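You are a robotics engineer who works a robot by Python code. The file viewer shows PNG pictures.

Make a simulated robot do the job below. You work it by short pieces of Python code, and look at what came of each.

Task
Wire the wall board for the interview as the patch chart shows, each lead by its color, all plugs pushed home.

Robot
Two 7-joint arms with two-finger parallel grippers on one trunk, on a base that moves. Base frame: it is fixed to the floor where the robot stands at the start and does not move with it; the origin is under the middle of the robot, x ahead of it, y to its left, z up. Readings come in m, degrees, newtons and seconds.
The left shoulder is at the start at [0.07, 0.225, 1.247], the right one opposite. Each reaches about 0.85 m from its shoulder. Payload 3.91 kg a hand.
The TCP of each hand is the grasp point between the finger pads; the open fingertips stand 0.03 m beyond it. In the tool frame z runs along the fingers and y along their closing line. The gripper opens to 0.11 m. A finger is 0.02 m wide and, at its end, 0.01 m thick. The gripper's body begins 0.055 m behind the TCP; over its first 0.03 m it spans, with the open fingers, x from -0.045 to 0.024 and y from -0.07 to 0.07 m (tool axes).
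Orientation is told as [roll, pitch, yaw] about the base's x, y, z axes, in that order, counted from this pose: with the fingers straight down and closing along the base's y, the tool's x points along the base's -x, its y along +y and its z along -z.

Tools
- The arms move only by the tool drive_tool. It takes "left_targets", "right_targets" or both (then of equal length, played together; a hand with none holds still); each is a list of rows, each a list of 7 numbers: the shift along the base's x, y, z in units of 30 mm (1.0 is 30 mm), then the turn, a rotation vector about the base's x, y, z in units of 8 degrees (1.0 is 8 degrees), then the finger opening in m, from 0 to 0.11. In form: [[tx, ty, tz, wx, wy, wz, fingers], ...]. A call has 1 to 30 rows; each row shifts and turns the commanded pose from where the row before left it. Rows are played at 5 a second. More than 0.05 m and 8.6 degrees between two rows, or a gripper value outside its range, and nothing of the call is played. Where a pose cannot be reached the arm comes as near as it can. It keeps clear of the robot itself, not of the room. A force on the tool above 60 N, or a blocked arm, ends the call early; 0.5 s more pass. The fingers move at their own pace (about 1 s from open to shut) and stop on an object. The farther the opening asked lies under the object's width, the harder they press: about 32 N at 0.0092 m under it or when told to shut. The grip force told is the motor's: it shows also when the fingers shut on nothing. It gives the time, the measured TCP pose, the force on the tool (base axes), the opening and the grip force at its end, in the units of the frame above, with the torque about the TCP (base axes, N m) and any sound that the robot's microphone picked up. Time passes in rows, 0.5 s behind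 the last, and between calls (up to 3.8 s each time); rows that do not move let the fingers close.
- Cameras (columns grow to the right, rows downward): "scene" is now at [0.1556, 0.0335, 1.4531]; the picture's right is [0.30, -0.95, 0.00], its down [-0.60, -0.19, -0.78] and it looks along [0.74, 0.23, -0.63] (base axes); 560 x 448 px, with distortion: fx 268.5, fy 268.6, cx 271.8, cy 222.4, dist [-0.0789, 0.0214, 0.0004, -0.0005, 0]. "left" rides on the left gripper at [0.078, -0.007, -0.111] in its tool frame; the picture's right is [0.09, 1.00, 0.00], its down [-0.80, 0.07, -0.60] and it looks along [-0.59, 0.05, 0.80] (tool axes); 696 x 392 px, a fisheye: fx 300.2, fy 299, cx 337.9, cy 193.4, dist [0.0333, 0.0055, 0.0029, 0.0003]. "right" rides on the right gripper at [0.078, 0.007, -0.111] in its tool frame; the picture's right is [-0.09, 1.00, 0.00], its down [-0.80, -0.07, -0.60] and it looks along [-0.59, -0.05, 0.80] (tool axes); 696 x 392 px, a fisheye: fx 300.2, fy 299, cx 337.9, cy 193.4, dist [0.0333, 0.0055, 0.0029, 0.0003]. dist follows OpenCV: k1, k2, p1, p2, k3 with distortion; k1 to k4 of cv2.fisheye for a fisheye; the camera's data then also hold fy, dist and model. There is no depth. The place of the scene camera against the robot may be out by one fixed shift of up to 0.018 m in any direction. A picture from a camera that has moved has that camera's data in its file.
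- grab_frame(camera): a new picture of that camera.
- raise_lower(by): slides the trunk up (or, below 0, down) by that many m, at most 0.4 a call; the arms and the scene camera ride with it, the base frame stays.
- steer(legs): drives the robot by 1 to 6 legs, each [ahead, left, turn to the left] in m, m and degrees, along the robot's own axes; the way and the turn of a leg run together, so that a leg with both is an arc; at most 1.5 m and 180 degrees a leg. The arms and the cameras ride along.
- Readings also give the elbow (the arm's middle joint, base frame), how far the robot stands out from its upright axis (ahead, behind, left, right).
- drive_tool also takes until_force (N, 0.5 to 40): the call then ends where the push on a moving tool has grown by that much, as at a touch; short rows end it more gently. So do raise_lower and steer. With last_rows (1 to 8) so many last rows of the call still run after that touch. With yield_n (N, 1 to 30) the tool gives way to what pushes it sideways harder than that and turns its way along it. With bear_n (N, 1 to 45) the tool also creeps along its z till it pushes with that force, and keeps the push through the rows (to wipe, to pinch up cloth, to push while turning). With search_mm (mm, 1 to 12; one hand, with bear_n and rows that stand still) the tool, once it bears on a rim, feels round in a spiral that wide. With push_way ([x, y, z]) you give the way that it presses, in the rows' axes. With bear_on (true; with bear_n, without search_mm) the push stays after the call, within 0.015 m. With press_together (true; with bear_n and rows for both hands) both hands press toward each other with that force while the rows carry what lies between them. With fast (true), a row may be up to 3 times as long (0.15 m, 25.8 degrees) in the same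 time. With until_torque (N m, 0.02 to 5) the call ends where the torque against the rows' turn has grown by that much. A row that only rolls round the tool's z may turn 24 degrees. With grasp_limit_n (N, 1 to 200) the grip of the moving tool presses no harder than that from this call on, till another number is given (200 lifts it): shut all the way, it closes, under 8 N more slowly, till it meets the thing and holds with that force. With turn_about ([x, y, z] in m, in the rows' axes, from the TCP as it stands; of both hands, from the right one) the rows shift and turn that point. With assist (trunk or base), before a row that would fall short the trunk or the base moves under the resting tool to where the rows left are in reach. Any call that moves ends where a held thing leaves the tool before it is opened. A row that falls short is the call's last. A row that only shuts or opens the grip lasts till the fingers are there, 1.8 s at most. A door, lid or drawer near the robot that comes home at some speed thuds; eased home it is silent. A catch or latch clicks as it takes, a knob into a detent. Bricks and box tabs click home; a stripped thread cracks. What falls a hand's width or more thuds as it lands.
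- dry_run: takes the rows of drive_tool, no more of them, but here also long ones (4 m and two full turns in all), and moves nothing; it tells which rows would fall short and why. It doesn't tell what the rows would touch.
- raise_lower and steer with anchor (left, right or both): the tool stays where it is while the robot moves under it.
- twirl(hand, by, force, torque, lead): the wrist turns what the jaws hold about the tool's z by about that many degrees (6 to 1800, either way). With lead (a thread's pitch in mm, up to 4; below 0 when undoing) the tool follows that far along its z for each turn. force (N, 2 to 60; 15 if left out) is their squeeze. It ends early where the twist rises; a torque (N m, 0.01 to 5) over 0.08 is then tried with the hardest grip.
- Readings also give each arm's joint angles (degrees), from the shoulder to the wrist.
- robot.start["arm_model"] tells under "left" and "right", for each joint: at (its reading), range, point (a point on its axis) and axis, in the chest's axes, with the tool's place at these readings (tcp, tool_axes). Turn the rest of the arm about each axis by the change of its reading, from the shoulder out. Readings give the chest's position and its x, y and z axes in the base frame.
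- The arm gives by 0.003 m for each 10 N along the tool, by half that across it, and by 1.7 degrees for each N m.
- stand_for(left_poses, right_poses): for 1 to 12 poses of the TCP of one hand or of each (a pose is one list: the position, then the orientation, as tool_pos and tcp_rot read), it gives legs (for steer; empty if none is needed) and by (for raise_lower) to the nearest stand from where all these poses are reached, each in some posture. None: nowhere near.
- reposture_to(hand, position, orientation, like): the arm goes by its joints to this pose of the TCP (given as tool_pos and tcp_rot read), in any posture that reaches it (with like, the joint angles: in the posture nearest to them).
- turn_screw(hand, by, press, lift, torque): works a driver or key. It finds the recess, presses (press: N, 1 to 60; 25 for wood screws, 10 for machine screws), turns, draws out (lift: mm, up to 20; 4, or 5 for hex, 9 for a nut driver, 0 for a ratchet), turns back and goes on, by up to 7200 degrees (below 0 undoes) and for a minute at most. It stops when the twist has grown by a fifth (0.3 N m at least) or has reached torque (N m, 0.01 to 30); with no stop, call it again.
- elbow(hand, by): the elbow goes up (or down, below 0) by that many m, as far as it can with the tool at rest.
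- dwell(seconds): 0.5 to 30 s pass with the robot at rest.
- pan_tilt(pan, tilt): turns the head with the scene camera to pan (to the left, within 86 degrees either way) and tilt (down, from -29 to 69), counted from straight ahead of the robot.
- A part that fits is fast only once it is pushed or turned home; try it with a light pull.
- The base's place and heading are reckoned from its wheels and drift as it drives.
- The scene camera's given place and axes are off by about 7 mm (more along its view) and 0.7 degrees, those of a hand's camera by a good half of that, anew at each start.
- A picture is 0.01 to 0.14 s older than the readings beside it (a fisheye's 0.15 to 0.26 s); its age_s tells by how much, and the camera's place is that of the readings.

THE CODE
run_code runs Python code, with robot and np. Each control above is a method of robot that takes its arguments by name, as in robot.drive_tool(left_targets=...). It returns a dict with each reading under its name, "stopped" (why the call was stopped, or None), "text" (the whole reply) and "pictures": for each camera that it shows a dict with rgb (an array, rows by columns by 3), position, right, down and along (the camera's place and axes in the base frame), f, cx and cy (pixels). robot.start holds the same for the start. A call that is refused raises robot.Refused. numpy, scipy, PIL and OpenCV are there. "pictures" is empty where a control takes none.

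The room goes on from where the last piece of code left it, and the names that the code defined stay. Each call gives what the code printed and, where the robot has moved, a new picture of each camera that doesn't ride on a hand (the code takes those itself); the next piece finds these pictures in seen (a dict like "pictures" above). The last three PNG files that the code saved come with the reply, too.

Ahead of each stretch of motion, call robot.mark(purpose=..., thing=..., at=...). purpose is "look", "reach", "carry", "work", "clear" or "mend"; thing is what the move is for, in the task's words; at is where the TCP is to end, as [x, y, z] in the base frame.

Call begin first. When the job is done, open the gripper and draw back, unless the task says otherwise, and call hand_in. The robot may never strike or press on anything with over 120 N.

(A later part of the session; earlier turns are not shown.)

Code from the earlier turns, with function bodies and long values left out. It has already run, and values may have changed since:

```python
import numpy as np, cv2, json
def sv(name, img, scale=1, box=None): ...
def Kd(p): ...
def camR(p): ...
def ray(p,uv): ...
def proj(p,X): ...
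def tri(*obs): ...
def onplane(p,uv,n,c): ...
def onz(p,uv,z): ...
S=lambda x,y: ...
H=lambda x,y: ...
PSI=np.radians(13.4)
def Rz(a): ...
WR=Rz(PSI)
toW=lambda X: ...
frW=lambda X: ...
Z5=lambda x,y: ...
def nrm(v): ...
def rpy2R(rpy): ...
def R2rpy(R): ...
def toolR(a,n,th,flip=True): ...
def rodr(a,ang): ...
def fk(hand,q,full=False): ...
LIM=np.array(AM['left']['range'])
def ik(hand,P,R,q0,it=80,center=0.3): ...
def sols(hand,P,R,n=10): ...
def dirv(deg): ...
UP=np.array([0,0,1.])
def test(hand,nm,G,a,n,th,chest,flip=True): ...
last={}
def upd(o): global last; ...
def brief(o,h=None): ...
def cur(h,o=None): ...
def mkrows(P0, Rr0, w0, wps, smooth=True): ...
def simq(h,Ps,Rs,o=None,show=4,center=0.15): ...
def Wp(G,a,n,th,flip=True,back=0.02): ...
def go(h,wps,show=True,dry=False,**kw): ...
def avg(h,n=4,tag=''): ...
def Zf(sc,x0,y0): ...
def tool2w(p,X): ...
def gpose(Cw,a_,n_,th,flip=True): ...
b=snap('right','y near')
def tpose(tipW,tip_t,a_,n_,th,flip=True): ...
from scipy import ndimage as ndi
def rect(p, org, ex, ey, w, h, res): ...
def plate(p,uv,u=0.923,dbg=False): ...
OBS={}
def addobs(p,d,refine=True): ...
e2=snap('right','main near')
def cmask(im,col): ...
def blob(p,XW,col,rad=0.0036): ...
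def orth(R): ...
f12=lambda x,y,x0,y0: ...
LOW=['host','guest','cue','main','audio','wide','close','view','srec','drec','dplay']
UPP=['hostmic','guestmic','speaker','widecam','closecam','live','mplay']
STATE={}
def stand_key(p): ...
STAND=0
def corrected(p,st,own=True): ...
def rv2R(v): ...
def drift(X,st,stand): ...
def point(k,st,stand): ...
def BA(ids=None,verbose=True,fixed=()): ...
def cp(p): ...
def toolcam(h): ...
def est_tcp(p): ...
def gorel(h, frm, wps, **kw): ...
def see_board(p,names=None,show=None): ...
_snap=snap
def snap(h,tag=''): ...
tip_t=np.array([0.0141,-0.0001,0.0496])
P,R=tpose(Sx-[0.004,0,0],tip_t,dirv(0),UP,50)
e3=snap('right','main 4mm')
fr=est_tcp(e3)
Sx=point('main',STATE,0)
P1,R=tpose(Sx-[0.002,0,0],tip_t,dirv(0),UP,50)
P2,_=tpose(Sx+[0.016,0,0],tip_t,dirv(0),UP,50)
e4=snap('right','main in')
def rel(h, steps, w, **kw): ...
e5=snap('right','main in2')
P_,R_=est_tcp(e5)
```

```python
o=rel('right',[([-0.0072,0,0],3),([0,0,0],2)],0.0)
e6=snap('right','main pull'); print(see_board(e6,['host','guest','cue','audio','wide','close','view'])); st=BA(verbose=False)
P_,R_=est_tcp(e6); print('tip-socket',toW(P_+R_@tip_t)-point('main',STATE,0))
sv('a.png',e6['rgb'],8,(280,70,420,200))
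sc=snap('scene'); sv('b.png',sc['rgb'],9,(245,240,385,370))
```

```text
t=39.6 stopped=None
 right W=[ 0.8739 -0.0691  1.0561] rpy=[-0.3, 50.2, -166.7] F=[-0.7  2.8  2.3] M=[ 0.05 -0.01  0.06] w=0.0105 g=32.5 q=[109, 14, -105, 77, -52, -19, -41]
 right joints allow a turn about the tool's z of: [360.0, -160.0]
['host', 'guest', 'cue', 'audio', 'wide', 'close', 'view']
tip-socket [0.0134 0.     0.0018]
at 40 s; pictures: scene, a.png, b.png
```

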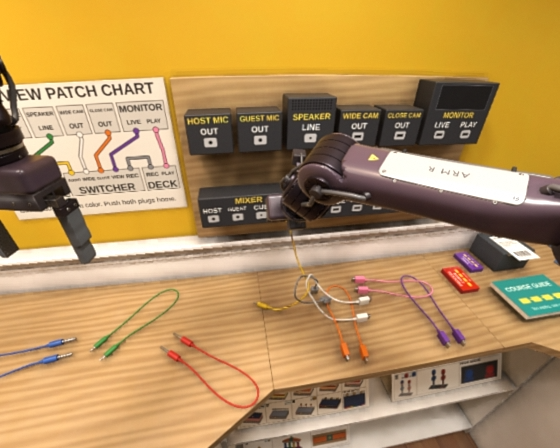

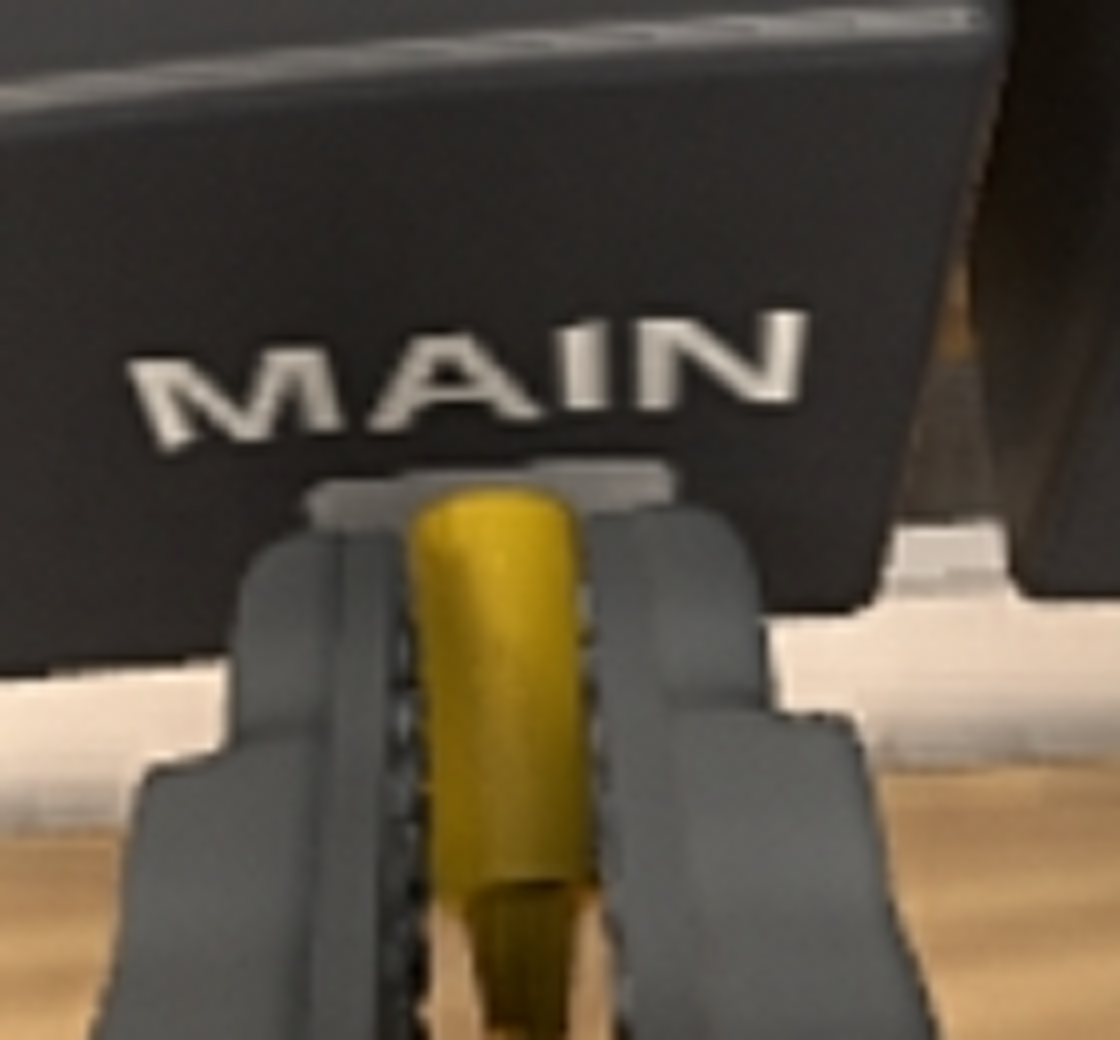

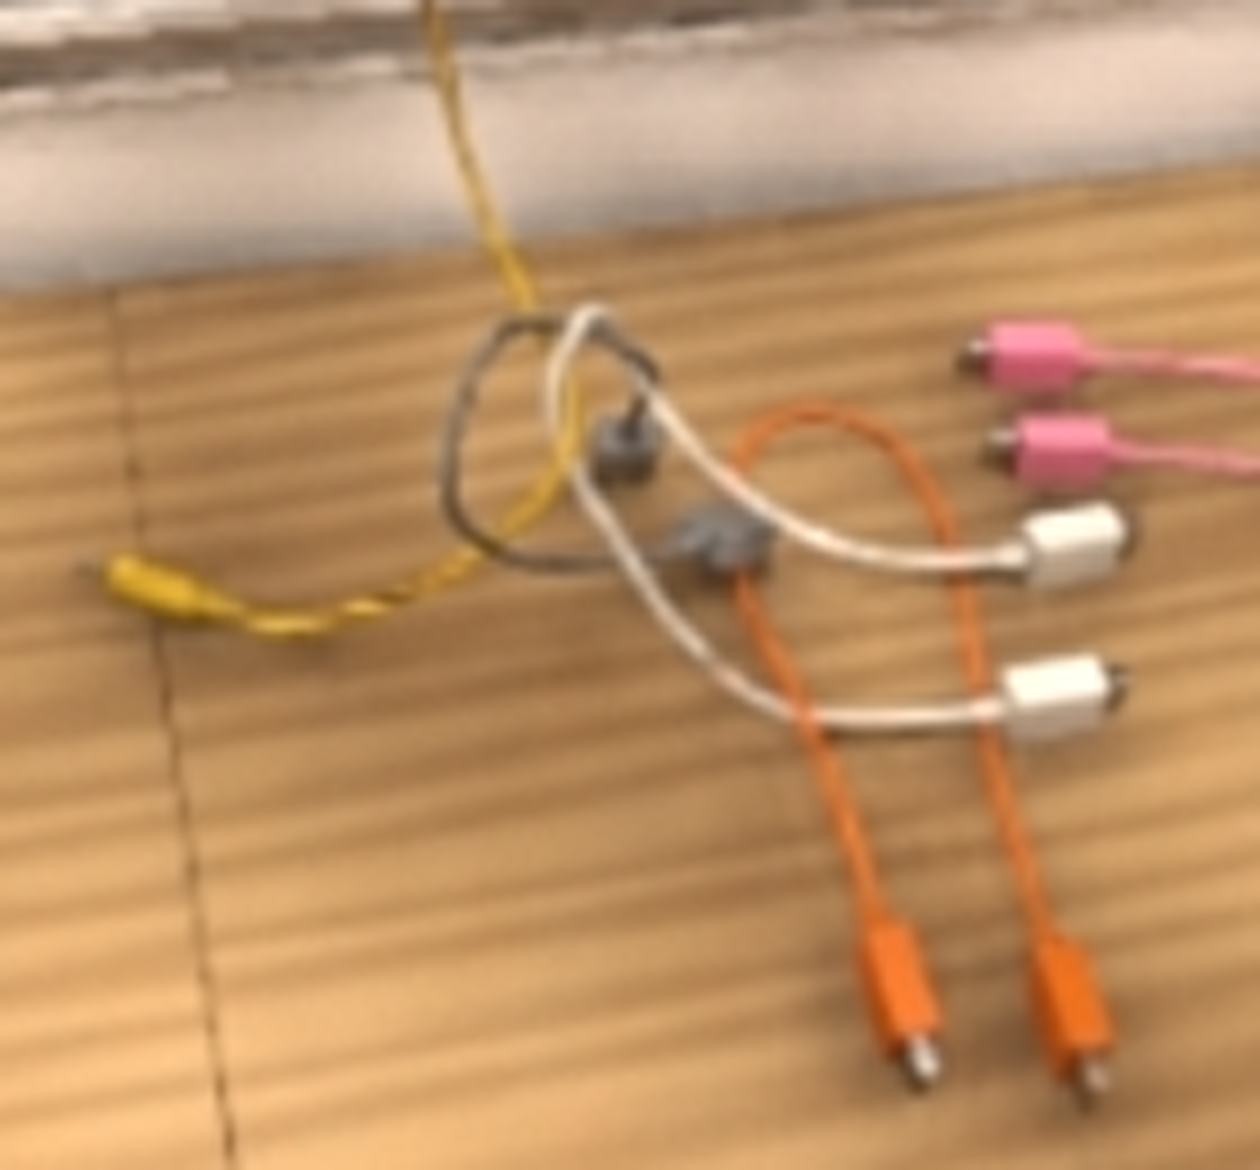

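```python
Pc,Rc=cur('right')
Pt=frW([0.70,-0.14,1.09])
robot.mark(purpose='clear',thing='yellow plug in MIXER MAIN',at=list(Pt))
o=go('right',[(Pc,Rc,0.028),(Pc,Rc,0.028),(Pc,Rc,0.028),(Pc-0.06*Rc[:,2],Rc,0.028,0.02),(Pt,Rc,0.028,0.03)])
g1=snap('right','after main'); sv('r.png',g1['rgb'],2)
lf=snap('left'); sv('l.png',lf['rgb'],7,(60,60,220,220))
sc2=snap('scene'); sv('b.png',sc2['rgb'],7,(230,190,410,370))
```

```text
t=43.7 stopped=None
 right W=[ 0.6995 -0.1405  1.0888] rpy=[-0.4, 50.1, -166.7] F=[ 0.3  0.8 -0.3] M=[0.   0.   0.02] w=0.0275 g=0.1 q=[118, 43, -99, 121, -67, -22, -26]
 right joints allow a turn about the tool's z of: [200.0, -150.0]
at 44 s; pictures: scene, r.png, l.png, b.png
```

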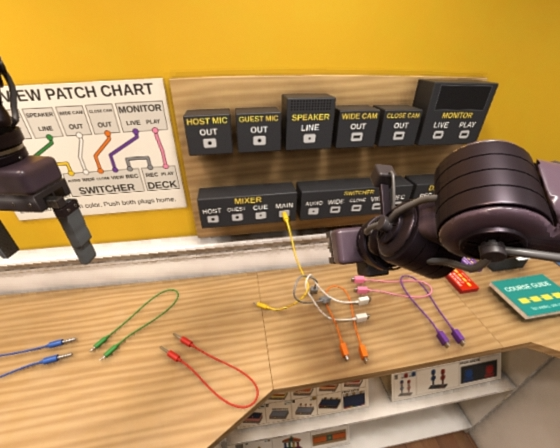

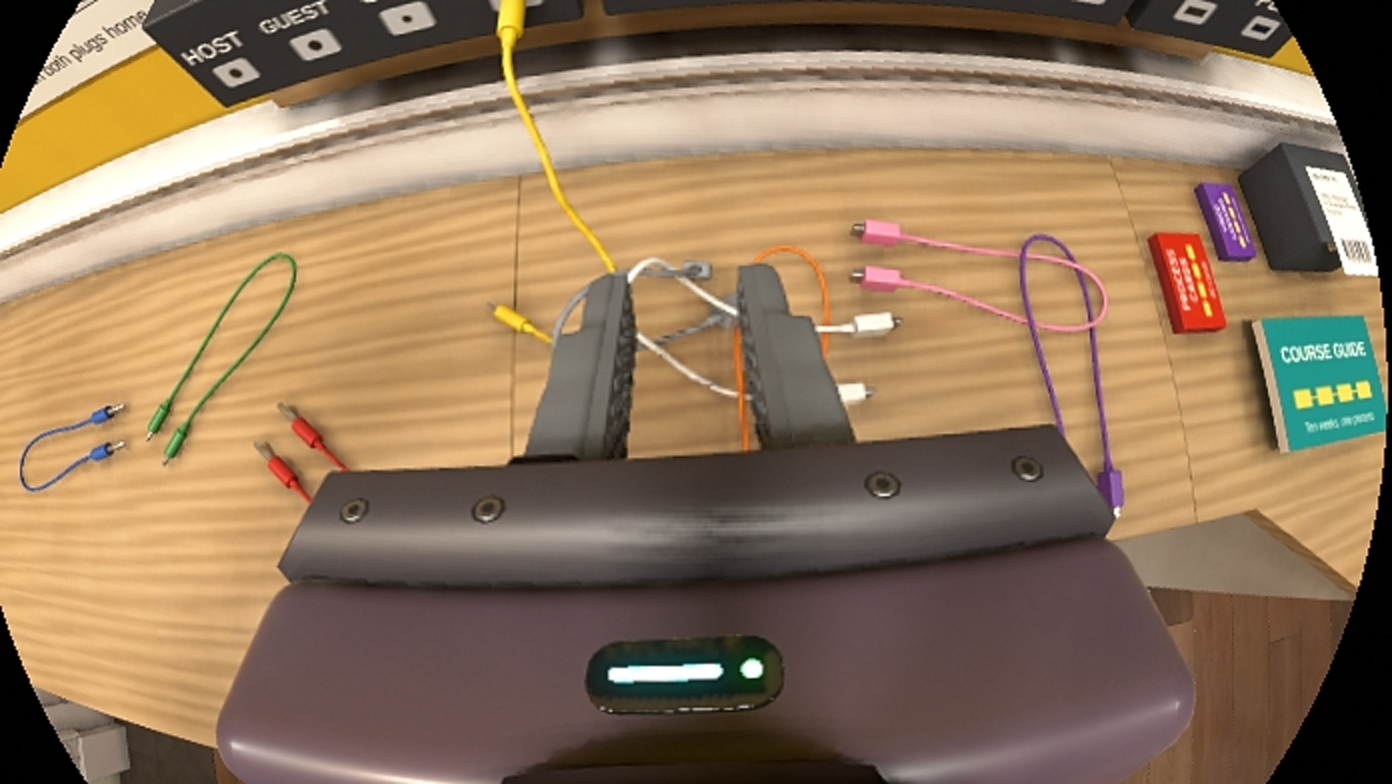

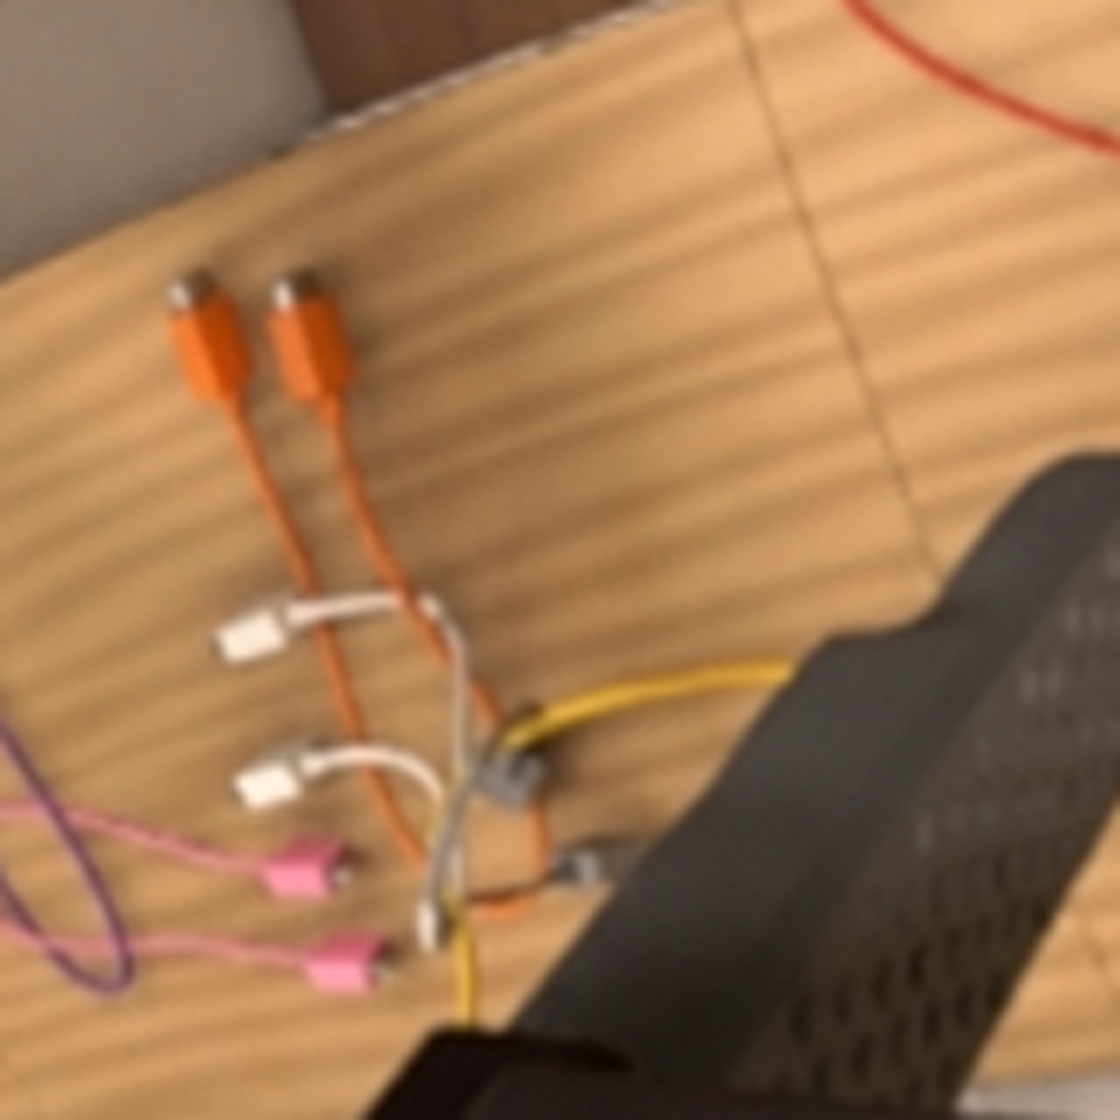

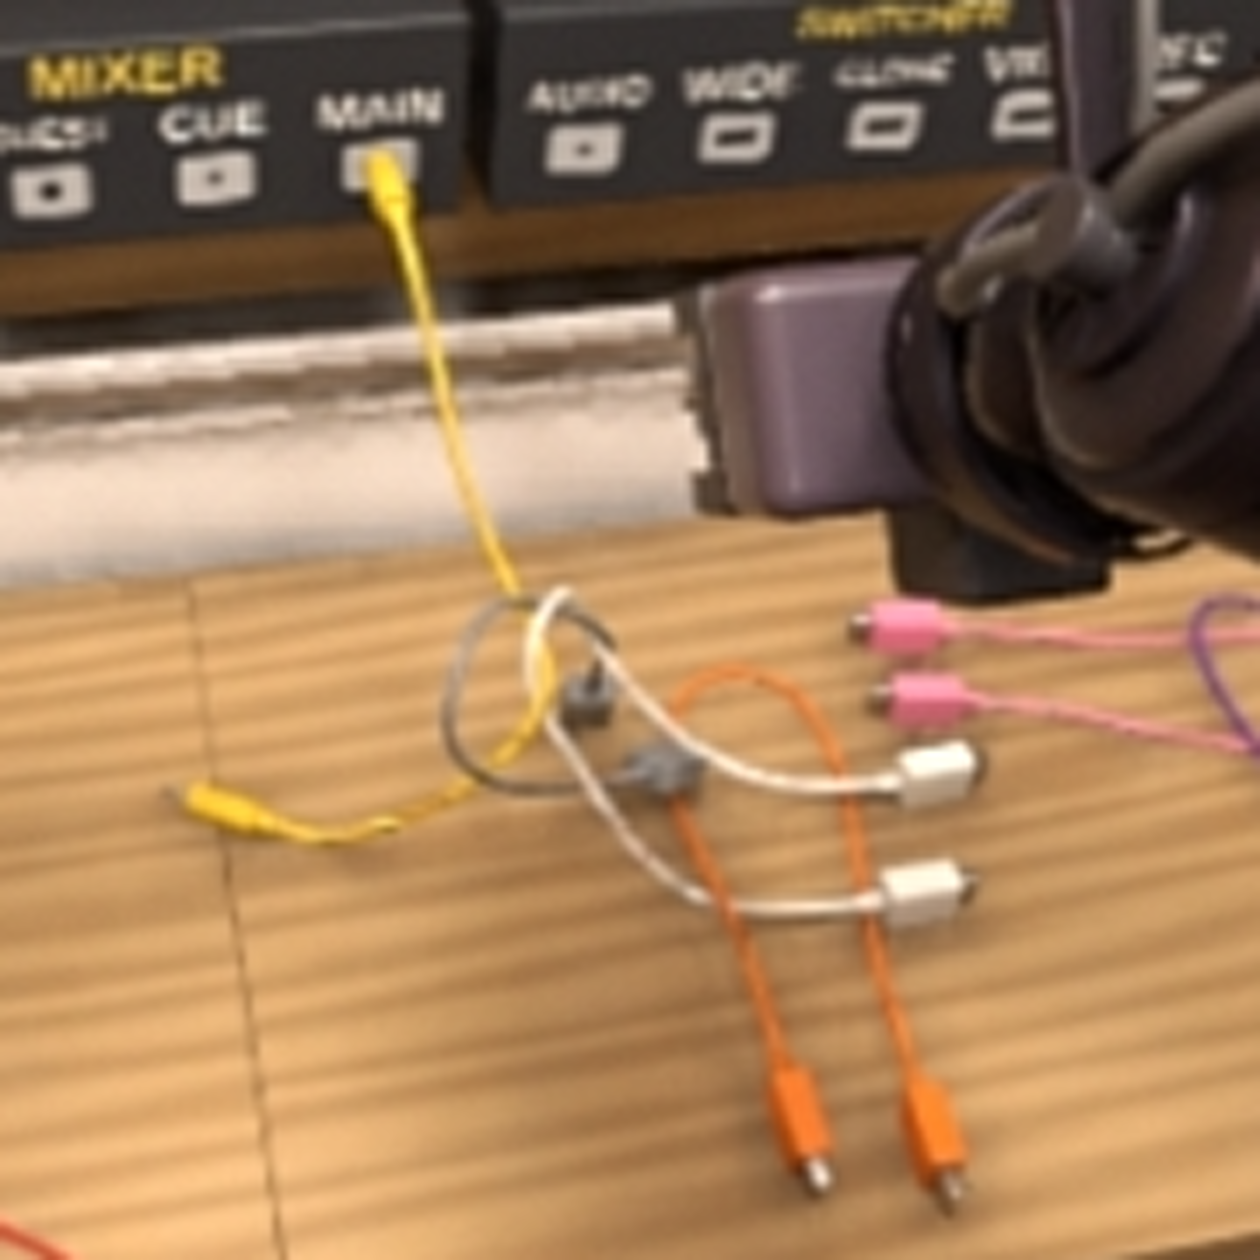

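```python
print(see_board(g1),see_board(sc2)); st=BA(verbose=False)
zs=Zf(7,230,190); zl=Zf(7,60,60)
G,L,C=cp(g1),cp(lf),cp(sc2)
for nm,ob in dict(arch=[(C,zs(562,592)),(G,H(655,262)),(L,zl(432,935))],gray1=[(C,zs(588,703)),(G,H(697,269)),(L,zl(575,868))],gray2=[(C,zs(668,770)),(L,zl(510,780))],W1=[(C,zs(938,772)),(G,H(873,324)),(L,zl(268,785))],W2=[(C,zs(922,890)),(L,zl(252,641))],yB=[(C,zs(215,807)),(G,H(509,318))],o1=[(C,zs(802,1115)),(L,zl(310,345))],o2=[(C,zs(934,1130)),(L,zl(208,350))]).items():
    X,e=tri(*ob); print(nm,toW(X),e)
def topview(p,cx,cy,w,h,res,z=0.806):
    im,X=rect(p,[cx,cy,z],[0,-1,0],[-1,0,0],w,h,res); return im
sv('a.png',g1['rgb'],7,(230,100,460,230))
```

```text
['host', 'guest', 'cue', 'dplay'] ['host', 'guest', 'cue', 'audio', 'wide', 'close', 'hostmic', 'guestmic', 'speaker', 'widecam', 'closecam', 'live', 'mplay']
arch [ 0.8087 -0.1191  0.9158] [array([0.9, 0.5]), array([-1.6,  0.2]), array([0.3, 0.8])]
gray1 [ 0.8415 -0.1438  0.8271] [array([ 0.3, -1. ]), array([0.1, 0.8]), array([ 0.5, -0.7])]
gray2 [ 0.8166 -0.1696  0.81  ] [array([ 0.1, -0.4]), array([ 0.1, -0.5])]
W1 [ 0.797  -0.2696  0.8139] [array([-0.1, -0.7]), array([ 0.3, -0.3]), array([ 0.1, -1.1])]
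W2 [ 0.7484 -0.2432  0.8124] [array([ 0.2, -1. ]), array([ 0.3, -1.1])]
yB [0.8263 0.0031 0.8064] [array([0.2, 0.2]), array([-0.3, -0.2])]
o1 [ 0.6698 -0.168   0.8108] [array([-0.1,  0.4]), array([-0.1,  0.4])]
o2 [ 0.66   -0.2097  0.8086] [array([ 0. , -0.1]), array([ 0. , -0.1])]
at 44 s; pictures: a.png
```

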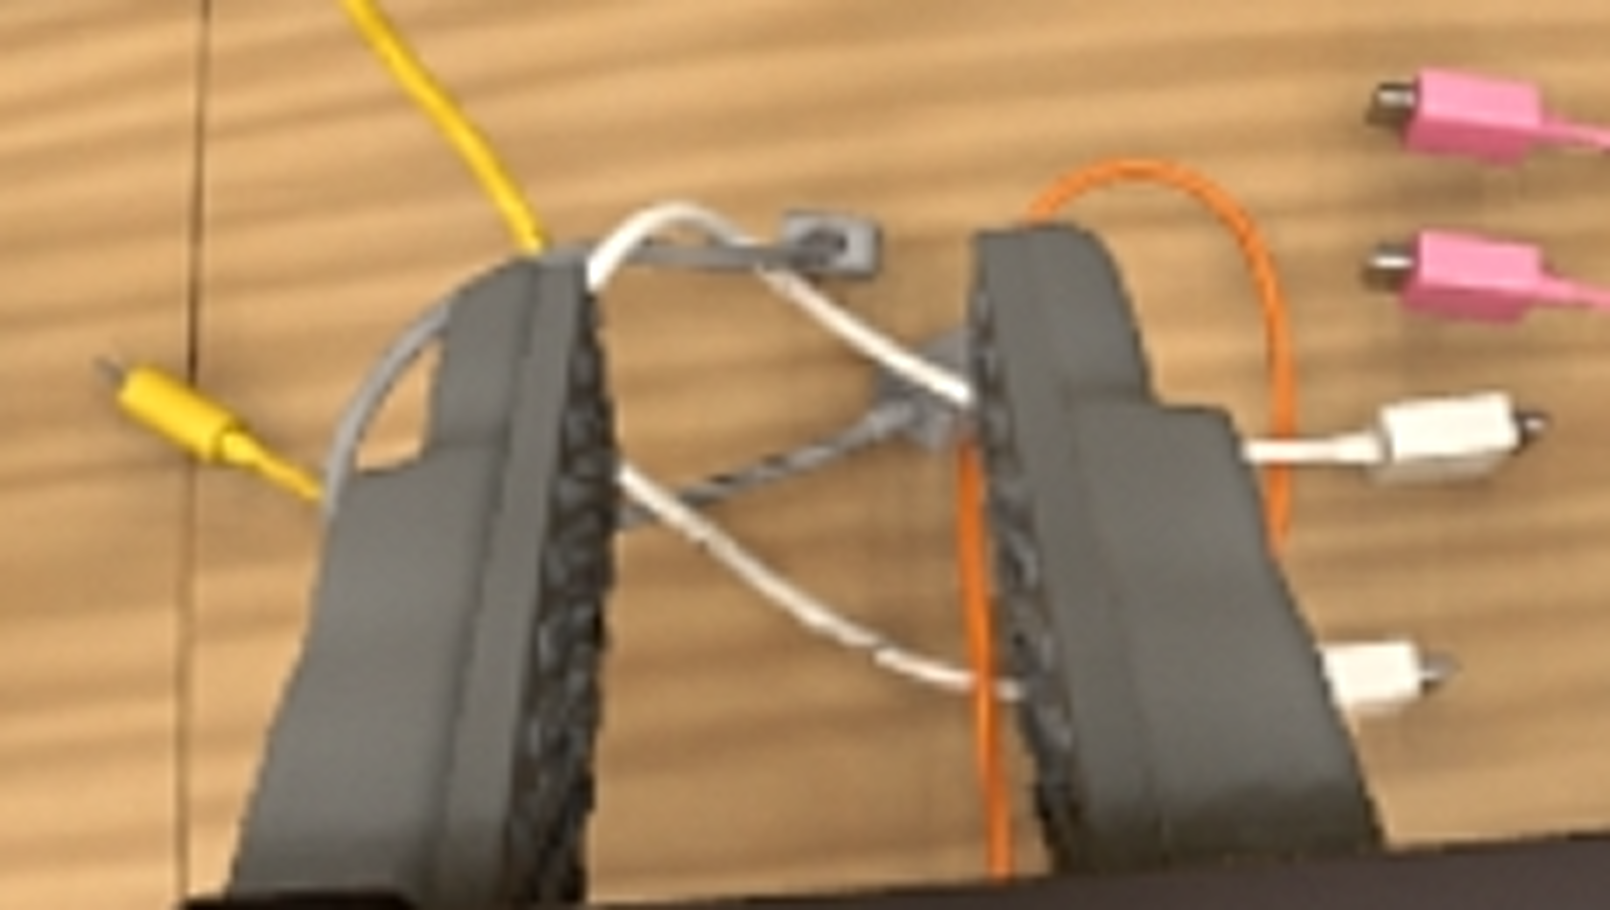

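```python
zg=Zf(7,230,100)
for nm,q,z in [('top rear',(1384,428),0.821),('top front',(1511,419),0.821),('tip',(1548,424),0.817),('relief',(1330,450),0.8105)]: print(nm,toW(onz(G,zg(*q),z)))
sv('a.png',np.hstack([topview(G,0.79,-0.26,0.12,0.12,0.0002,0.82),topview(cp(b),0.79,-0.26,0.12,0.12,0.0002,0.82)]))
Pc,Rc=cur('right')
P,R=gpose([0.797,-0.268,0.90],dirv(-88),UP,45)
go('right',[(P,R,0.028)],dry=True)
P2,R2=gpose([0.797,-0.268,0.802],dirv(-88),UP,45)
P3,R3=tpose([0.83,-0.24,1.25],tip_t,dirv(-20),[0,-0.7,0.7],45)
P4,R4=tpose([0.9,-0.225,1.213],tip_t,dirv(0),[0,-1,0],45)
rows,Ps,Rs=mkrows(Pc,Rc,0.03,[(P,R,0.03),(P2,R2,0.03),(P3,R3,0.0),(P4,R4,0)]); print(len(rows)); simq('right',Ps,Rs)
rows,Ps,Rs=mkrows(Pc,Rc,0.03,[(P,R,0.03,.1,20),(P2,R2,0.03,.1,20),(P3,R3,0.0,.1,20),(P4,R4,0,.1,20)]); print(robot.dry_run(right_targets=rows)['text'])
```

```text
top rear [ 0.7965 -0.2538  0.821 ]
top front [ 0.7969 -0.2812  0.821 ]
tip [ 0.7966 -0.2905  0.817 ]
relief [ 0.7959 -0.2443  0.8105]
12 right hand would fall short: row 12 (row 12: joint 3, 5 at its end (1 is at the shoulder); short by 0.009 m and 4.0 degrees; another posture of the arm reaches the last pose; with assist the robot looks for a place from which the rows are in reach)
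0 [115  43 -96 120 -68 -23 -28] 0.0 elb [ 0.37 -0.4   1.26]
4 [ 114   26 -106  105  -82  -29    5] 0.0 elb [ 0.43 -0.34  1.28]
8 [ 113    5 -123   79  -84  -14   26] 0.001 elb [ 0.48 -0.24  1.28]
9 [ 111    0 -128   70  -84   -8   29] 0.0023 elb [ 0.49 -0.22  1.26]
10 [ 108   -5 -133   59  -84   -2   30] 0.0055 elb [ 0.5  -0.19  1.25]
11 [ 103  -11 -139   45  -84    6   29] 0.0143 elb [ 0.51 -0.16  1.22]
12 [  90  -21 -147   15  -84   19   19] 0.0954 elb [ 0.51 -0.11  1.15]
33
0 [115  43 -96 120 -68 -23 -28] 0.0 elb [ 0.37 -0.4   1.26]
4 [ 114   26 -106  105  -82  -29    5] 0.0 elb [ 0.43 -0.34  1.28]
8 [ 113    5 -123   79  -84  -14   26] 0.001 elb [ 0.48 -0.24  1.28]
9 [ 111    0 -128   70  -84   -8   29] 0.0023 elb [ 0.49 -0.22  1.26]
10 [ 108   -5 -133   59  -84   -2   30] 0.0055 elb [ 0.5  -0.19  1.25]
11 [ 103  -11 -139   45  -84    6   29] 0.0143 elb [ 0.51 -0.16  1.22]
12 [  90  -21 -147   15  -84   19   19] 0.0954 elb [ 0.51 -0.11  1.15]
13 [  87  -23 -147   16  -84   26   24] 0.1589 elb [ 0.5  -0.11  1.14]
14 [  87  -23 -147   20  -80   37   31] 0.2688 elb [ 0.5  -0.11  1.14]
15 [  88  -23 -147   24  -73   46   39] 0.3604 elb [ 0.5  -0.11  1.14]
16 [  94  -11 -140   39  -79    3   32] 0.0 elb [ 0.51 -0.17  1.17]
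20 [ 113   25 -110   85  -76  -20   21] 0.0 elb [ 0.44 -0.33  1.27]
24 [115  45 -88  94 -67 -12  -7] 0.0 elb [ 0.36 -0.41  1.26]
28 [104  52 -73  87 -52   7 -19] 0.0 elb [ 0.35 -0.43  1.22]
32 [ 84  48 -62  75 -33  26 -18] 0.0 elb [ 0.37 -0.42  1.15]
33 [ 80  46 -59  70 -29  32 -17] 0.0 elb [ 0.38 -0.41  1.14]
right hand would fall short: row 5, 6 (row 5: joint 3, 5 at its end (1 is at the shoulder); short by 0.01 m and 4.0 degrees; another posture of the arm reaches the last pose; with assist the robot looks for a place from which the rows are in reach)
at 44 s; pictures: scene, a.png
```

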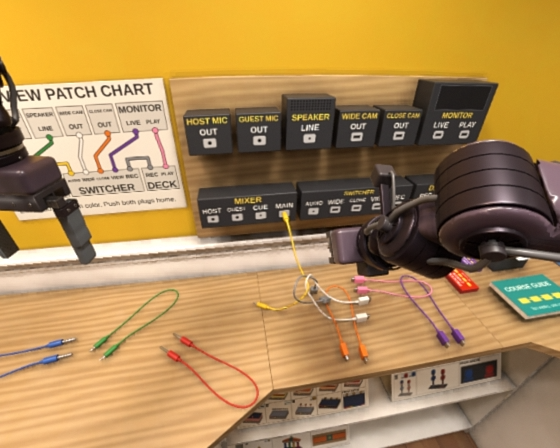

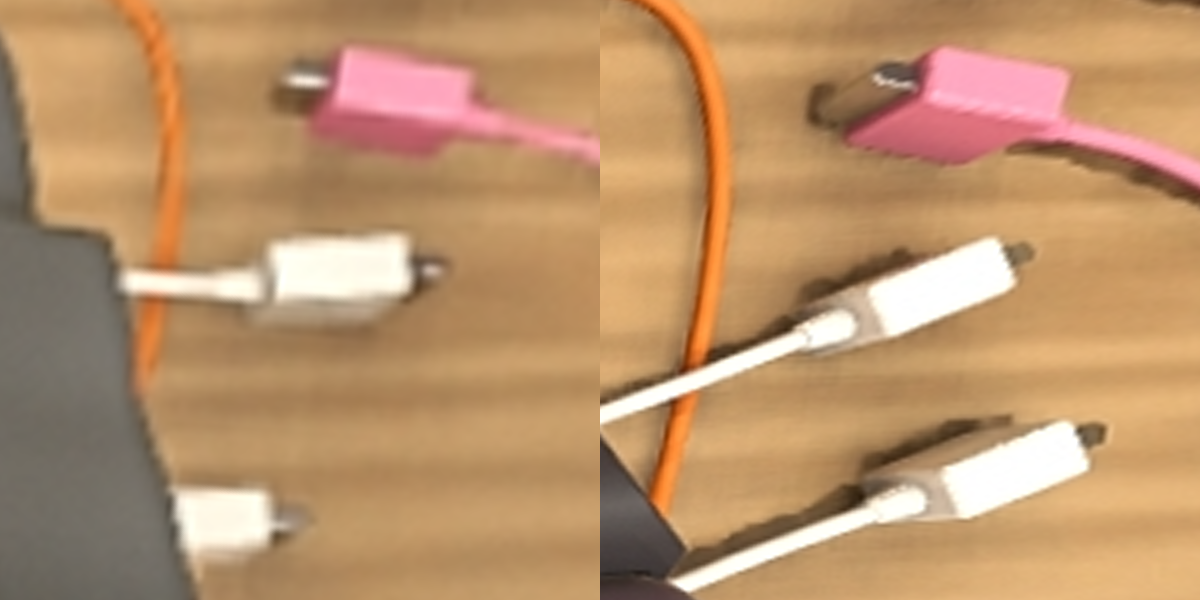

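```python
def swivel_sols(hand,P,R,seeds=None,n=6):
    out=[]
    sd=seeds or [[50,30,-10,70,0,-60,-90],[50,30,-10,70,0,60,90],[90,30,-90,80,-30,0,0],[60,40,-50,80,0,0,-60],[100,20,-120,80,-40,40,120],[60,40,-50,80,0,-60,60]]
    for q0 in sd:
        q,e=ik(hand,P,R,q0,it=45,center=0.5)
        if e<1.5e-3: out.append(q)
    return out
def margin(q): 
    m=np.minimum(q-LIM[:,0],LIM[:,1]-q); m[3]=min(q[3]-20,144-q[3]); return m.min()
def best(hand,pose,stand):
    u,v,hd,zc=stand; A=Rz(np.radians(hd)); P,R=pose; P=toW(P); R=WR.T@R
    Pl=A.T@(P-[u,v,zc]); Rl=A.T@R
    wr=Pl-0.19*Rl[:,2]-[0.066,0.225*(1 if hand=='left' else -1),0]
    if np.linalg.norm(wr)>0.66: return -99,None
    ss=swivel_sols(hand,Pl,Rl)
    if not ss: return -99,None
    q=max(ss,key=margin); return int(margin(q)),q.round().astype(int).tolist()
poses=dict(W1=gpose([0.797,-0.268,0.802],dirv(-88),UP,47),O2=gpose([0.66,-0.21,0.802],dirv(170),UP,47),O2d=gpose([0.66,-0.21,0.802],dirv(170),UP,30,False),
 topR=tpose([0.915,-0.225,1.213],tip_t,dirv(0),[0,-1,0],47),topL=tpose([0.915,-0.225,1.213],tip_t,dirv(0),[0,1,0],47),yB=gpose([0.826,0.0,0.80],dirv(55),UP,50))
for stand in [(0.196,0.068,-13,1.165),(0.28,-0.15,-13,1.165),(0.28,-0.15,0,1.165),(0.27,-0.1,15,1.165),(0.32,-0.25,0,1.165)]:
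    print(stand)
    for h in ('left','right'):
        print('  ',h,{k:best(h,p,stand) for k,p in poses.items()})
```

```text
(0.196, 0.068, -13, 1.165)
   left {'W1': (4, [78, -14, -116, 24, -21, 34, -100]), 'O2': (-99, None), 'O2d': (-99, None), 'topR': (-99, None), 'topL': (35, [79, 13, -66, 77, -9, -33, -18]), 'yB': (10, [55, -7, -59, 44, -22, -104, -51])}
   right {'W1': (14, [57, 3, -49, 44, -31, -100, -48]), 'O2': (-99, None), 'O2d': (-99, None), 'topR': (48, [81, 44, -61, 68, -28, 30, -17]), 'topL': (19, [86, 12, -88, 71, 65, -85, 115]), 'yB': (43, [72, 20, -92, 67, -30, 9, -114])}
(0.28, -0.15, -13, 1.165)
   left {'W1': (47, [67, 42, -87, 93, -37, 6, -121]), 'O2': (6, [95, -7, -137, 59, -77, 71, 144]), 'O2d': (16, [105, 5, -130, 86, -56, 47, -8]), 'topR': (-99, None), 'topL': (23, [46, 39, -25, 120, -34, -36, -16]), 'yB': (1, [28, 35, -50, 103, -11, -113, -64])}
   right {'W1': (-99, None), 'O2': (-99, None), 'O2d': (17, [101, -6, -126, 75, -64, 49, -14]), 'topR': (40, [65, 35, -48, 103, -29, -8, -13]), 'topL': (-99, None), 'yB': (23, [65, 0, -91, 72, -28, -17, -107])}
(0.28, -0.15, 0, 1.165)
   left {'W1': (44, [74, 21, -96, 79, -36, 13, -120]), 'O2': (-99, None), 'O2d': (8, [100, -15, -127, 67, -67, 53, -22]), 'topR': (-99, None), 'topL': (34, [59, 27, -43, 109, -28, -31, -19]), 'yB': (5, [39, 21, -62, 92, -15, -110, -64])}
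   right {'W1': (-99, None), 'O2': (0, [91, 6, -125, 65, -83, 59, 147]), 'O2d': (21, [102, 15, -126, 91, -61, 41, -7]), 'topR': (28, [55, 54, -36, 115, -28, -10, -8]), 'topL': (-99, None), 'yB': (41, [62, 19, -86, 86, -27, -24, -105])}
(0.27, -0.1, 15, 1.165)
   left {'W1': (8, [79, -14, -107, 50, -31, 27, -117]), 'O2': (-99, None), 'O2d': (-99, None), 'topR': (-99, None), 'topL': (30, [80, 7, -69, 89, -15, -23, -12]), 'yB': (11, [49, -6, -73, 67, -17, -103, -62])}
   right {'W1': (-99, None), 'O2': (0, [91, 41, -118, 85, -84, 46, 150]), 'O2d': (6, [93, 51, -112, 103, -78, 26, -15]), 'topR': (20, [66, 100, -59, 124, -4, 3, 8]), 'topL': (-99, None), 'yB': (40, [48, 47, -71, 104, -26, -26, -108])}
(0.32, -0.25, 0, 1.165)
   left {'W1': (44, [70, 41, -91, 96, -39, 12, -126]), 'O2': (1, [95, -6, -131, 69, -82, 61, 138]), 'O2d': (14, [100, 8, -121, 93, -70, 37, -20]), 'topR': (-99, None), 'topL': (20, [55, 51, -37, 123, -29, -21, -6]), 'yB': (9, [27, 38, -52, 108, -17, -106, -65])}
   right {'W1': (-99, None), 'O2': (1, [86, -1, -112, 64, -82, 51, 160]), 'O2d': (19, [95, 5, -114, 87, -65, 36, 3]), 'topR': (23, [58, 41, -42, 121, -29, -29, -9]), 'topL': (-99, None), 'yB': (25, [62, 3, -89, 78, -25, -31, -101])}
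at 44 s; pictures: none, as the robot has not moved
```

```python
def chest(o=None):
    o=o or last; return np.array(o['chest position']),np.array(o['chest axes']).T
def ikw(h,P,R,q0,center=0.3):
    C_,A=chest(); return ik(h,A.T@(P-C_),A.T@R,q0,center=center)
def jpath(h,q1,n=6):
    C_,A=chest(); q0=np.array(last[h+'_joint angles'],float)
    for s in np.linspace(0,1,n+1):
        p,T,pts,_=fk(h,q0+(np.array(q1)-q0)*s,True); w=lambda x:np.round(toW(C_+A@x),3)
        print(round(s,2),'tip',w(p+T@[0,0,.03]),'cam',w(p+T@[.078,0,-.111]),'wrist',w(pts[5]),'elb',w(pts[3]))
P,R=gpose([0.797,-0.268,0.885],dirv(-89),UP,47)
q,e=ikw('right',P,R,[57,3,-49,44,-31,-100,-48]); print(q,e); jpath('right',q)
P2,R2=gpose([0.797,-0.268,0.802],dirv(-89),UP,47); print(ikw('right',P2,R2,q))
```

```text
[  57.6131    5.6868  -47.2093   56.162   -15.1786 -110.8612  -66.5246] 5.290020573153226e-16
0.0 tip [ 0.718 -0.14   1.072] cam [ 0.66  -0.141  1.222] wrist [ 0.549 -0.142  1.213] elb [ 0.366 -0.4    1.274]
0.17 tip [ 0.796 -0.108  1.125] cam [ 0.702 -0.12   1.255] wrist [ 0.598 -0.114  1.219] elb [ 0.405 -0.382  1.246]
0.33 tip [ 0.856 -0.11   1.163] cam [ 0.739 -0.119  1.273] wrist [ 0.645 -0.093  1.22 ] elb [ 0.436 -0.361  1.208]
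0.5 tip [ 0.897 -0.147  1.165] cam [ 0.77  -0.138  1.265] wrist [ 0.691 -0.083  1.21 ] elb [ 0.459 -0.336  1.163]
0.67 tip [ 0.908 -0.205  1.115] cam [ 0.795 -0.169  1.224] wrist [ 0.735 -0.086  1.181] elb [ 0.471 -0.307  1.114]
0.83 tip [ 0.877 -0.257  1.015] cam [ 0.807 -0.202  1.149] wrist [ 0.773 -0.099  1.127] elb [ 0.471 -0.276  1.065]
1.0 tip [ 0.797 -0.275  0.892] cam [ 0.796 -0.225  1.046] wrist [ 0.794 -0.114  1.042] elb [ 0.46  -0.241  1.017]
(array([  56.096 ,    2.9298,  -50.979 ,   44.4119,  -21.5054, -100.6371,  -54.9177]), np.float64(4.4221373502919052e-16))
at 44 s; pictures: none, as the robot has not moved
```

```python
robot.mark(purpose='reach',thing='white lead, first plug',at=list(P2))
o=upd(robot.elbow(hand='right',by=-0.24)); brief(o,'right'); print(toW(o['right_elbow']))
go('right',[(P,R,0.028),(P2,R2,0.028)],dry=True)
```

```text
t=45.0 stopped=None
 right W=[ 0.6999 -0.1403  1.0886] rpy=[-0.4, 49.8, -166.7] F=[ 0.2  0.8 -0.7] M=[-0.04 -0.01 -0.02] w=0.0275 g=0.0 q=[92, 42, -69, 119, -84, -32, -32]
 right hand out of reach, approached as far as the arm can: row 1
[ 0.3989 -0.401   1.1849]
15 right hand would fall short: row 12 (row 12: joint 3, 5 at its end (1 is at the shoulder); short by 0.015 m and 6.0 degrees; another posture of the arm reaches the last pose; with assist the robot looks for a place from which the rows are in reach)
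0 [ 98  43 -76 119 -79 -30 -32] 0.0 elb [ 0.39 -0.4   1.21]
4 [ 112   25 -105  105  -83  -31    6] 0.0 elb [ 0.44 -0.33  1.27]
8 [ 112    4 -125   79  -84  -14   28] 0.0012 elb [ 0.49 -0.24  1.27]
9 [ 110   -2 -129   69  -84   -9   31] 0.0028 elb [ 0.5  -0.21  1.26]
10 [ 106   -7 -135   58  -84   -2   32] 0.0068 elb [ 0.5  -0.18  1.24]
11 [ 100  -13 -141   42  -84    6   30] 0.0187 elb [ 0.51 -0.15  1.2 ]
12 [  90  -23 -147   18  -84   31   25] 0.2035 elb [ 0.51 -0.11  1.15]
13 [  91  -23 -147   22  -81   41   31] 0.2943 elb [ 0.51 -0.11  1.15]
14 [  91  -23 -147   25  -76   48   37] 0.3608 elb [ 0.51 -0.11  1.16]
15 [  91  -23 -147   27  -70   52   43] 0.4158 elb [ 0.51 -0.11  1.16]
at 45 s; pictures: scene
```

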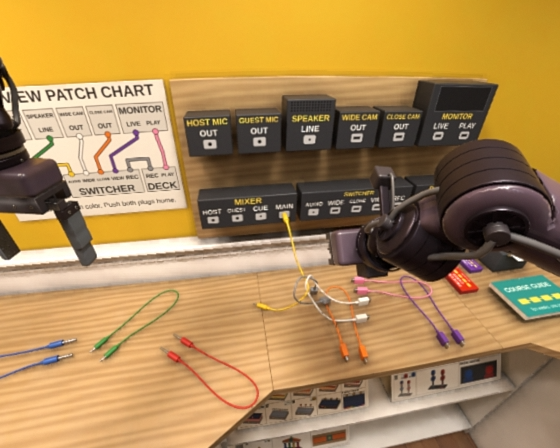

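```python
def swivel_range(h,P,R,q0,sgn,n=60):
    C_,A=chest(); q=np.array(q0,float); out=[]
    for i in range(n):
        p,T,pts,axs=fk(h,q,True); J=np.r_[np.cross(axs,p-pts).T,axs.T]; nv=np.linalg.svd(J)[2][-1]
        if i==0:
            dz=np.cross(axs[:3],pts[3]-pts[:3]).T[2]@nv[:3]; nv*=np.sign(dz)*sgn
        elif nv@prev<0: nv=-nv
        prev=nv; q2=q+nv*5
        if (q2<LIM[:,0]).any() or (q2>LIM[:,1]).any(): break
        q,e=ik(h,A.T@(P-C_),A.T@R,q2,it=4,center=0); out.append((q.copy(),toW(C_+A@fk(h,q,True)[2][3])))
    return out
for yaw,pos in [(-25,[0.79,-0.25,0.96]),(-40,[0.79,-0.26,0.95]),(-10,[0.78,-0.24,0.98])]:
    Pm,Rm=gpose(pos,dirv(yaw),UP,47)
    Pc,Rc=cur('right'); rows,Ps,Rs=mkrows(Pc,Rc,.03,[(Pm,Rm,.03)]); q=simq('right',Ps,Rs,show=30)
    for qq,el in swivel_range('right',Pm,Rm,q,-1)[::5]: print('   ',qq.round(),el.round(2))
```

```text
0 [ 98  43 -76 119 -79 -30 -32] 0.0 elb [ 0.39 -0.4   1.21]
5 [ 94  38 -92  96 -71 -40 -26] 0.0 elb [ 0.42 -0.39  1.19]
    [ 92.  38. -89.  96. -72. -42. -27.] [ 0.42 -0.39  1.18]
    [ 79.  37. -71.  95. -78. -50. -34.] [ 0.41 -0.39  1.13]
    [ 67.  33. -54.  94. -84. -60. -41.] [ 0.41 -0.37  1.08]
0 [ 98  43 -76 119 -79 -30 -32] 0.0 elb [ 0.39 -0.4   1.21]
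6 [ 101   27 -103   88  -80  -37   -3] 0.0 elb [ 0.45 -0.35  1.21]
    [ 98.  27. -99.  88. -82. -39.  -4.] [ 0.45 -0.35  1.2 ]
0 [ 98  43 -76 119 -79 -30 -32] 0.0 elb [ 0.39 -0.4   1.21]
4 [ 91  47 -85 104 -63 -34 -46] 0.0 elb [ 0.38 -0.42  1.17]
    [ 88.  47. -82. 103. -64. -35. -48.] [ 0.38 -0.42  1.17]
    [ 75.  45. -64. 102. -71. -42. -53.] [ 0.38 -0.41  1.12]
    [ 62.  40. -47. 101. -77. -49. -60.] [ 0.38 -0.39  1.07]
    [ 52.  31. -31. 100. -83. -59. -67.] [ 0.39 -0.36  1.02]
at 45 s; pictures: none, as the robot has not moved
```

```python
def baseW():
    x,y,hd=last['robot x, y, heading']; return toW([x,y,0])[:2],hd-np.degrees(PSI)
def legs_to(pts):
    p,hd=baseW(); out=[]
    for u,v,h2 in pts:
        dth=np.radians(h2-hd); dd=Rz(-np.radians(hd)-dth/2)[:2,:2]@(np.array([u,v])-p)
        if abs(dth)>1e-6: dd=dd*(dth/2)/np.sin(dth/2)
        out.append([float(dd[0]),float(dd[1]),float(h2-hd)]); p=np.array([u,v]); hd=h2
    return out
lg=legs_to([(0.215,-0.08,-5),(0.285,-0.17,0)]); print(lg)
robot.mark(purpose='reach',thing='white lead, first plug',at=list(P2))
o=upd(robot.steer(legs=lg)); brief(o); print(baseW(),o['chest position'])
STAND=1
sc3=snap('scene'); sv('s.png',sc3['rgb'],2.5)
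g2=snap('right'); sv('r.png',g2['rgb'],2)
lf2=snap('left'); sv('l.png',lf2['rgb'],2)
```

```text
[[0.04275136410031782, -0.14272215305191868, 8.200000000000001], [0.07388256180385683, -0.086888550792128, 5.0]]
t=47.7 stopped=None
 left W=[0.6865 0.1597 1.1783] rpy=[0.0, 0.1, 13.5] F=[ 0.7 -0.8 -0.8] M=[-0.01  0.02 -0.01] w=0.1101 g=0.0 q=[-4, 144, 22, 105, -84, 55, 122]
 right W=[ 0.8263 -0.2573  1.0881] rpy=[-0.5, 49.9, -153.4] F=[-0.2  0.  -0.3] M=[ 0.02 -0.03  0.01] w=0.0275 g=0.1 q=[92, 42, -69, 119, -84, -32, -32]
(array([ 0.2826, -0.1678]), np.float64(0.09999999999999964)) [0.32, -0.0993, 1.1682]
at 48 s; pictures: scene, s.png, r.png, l.png
```

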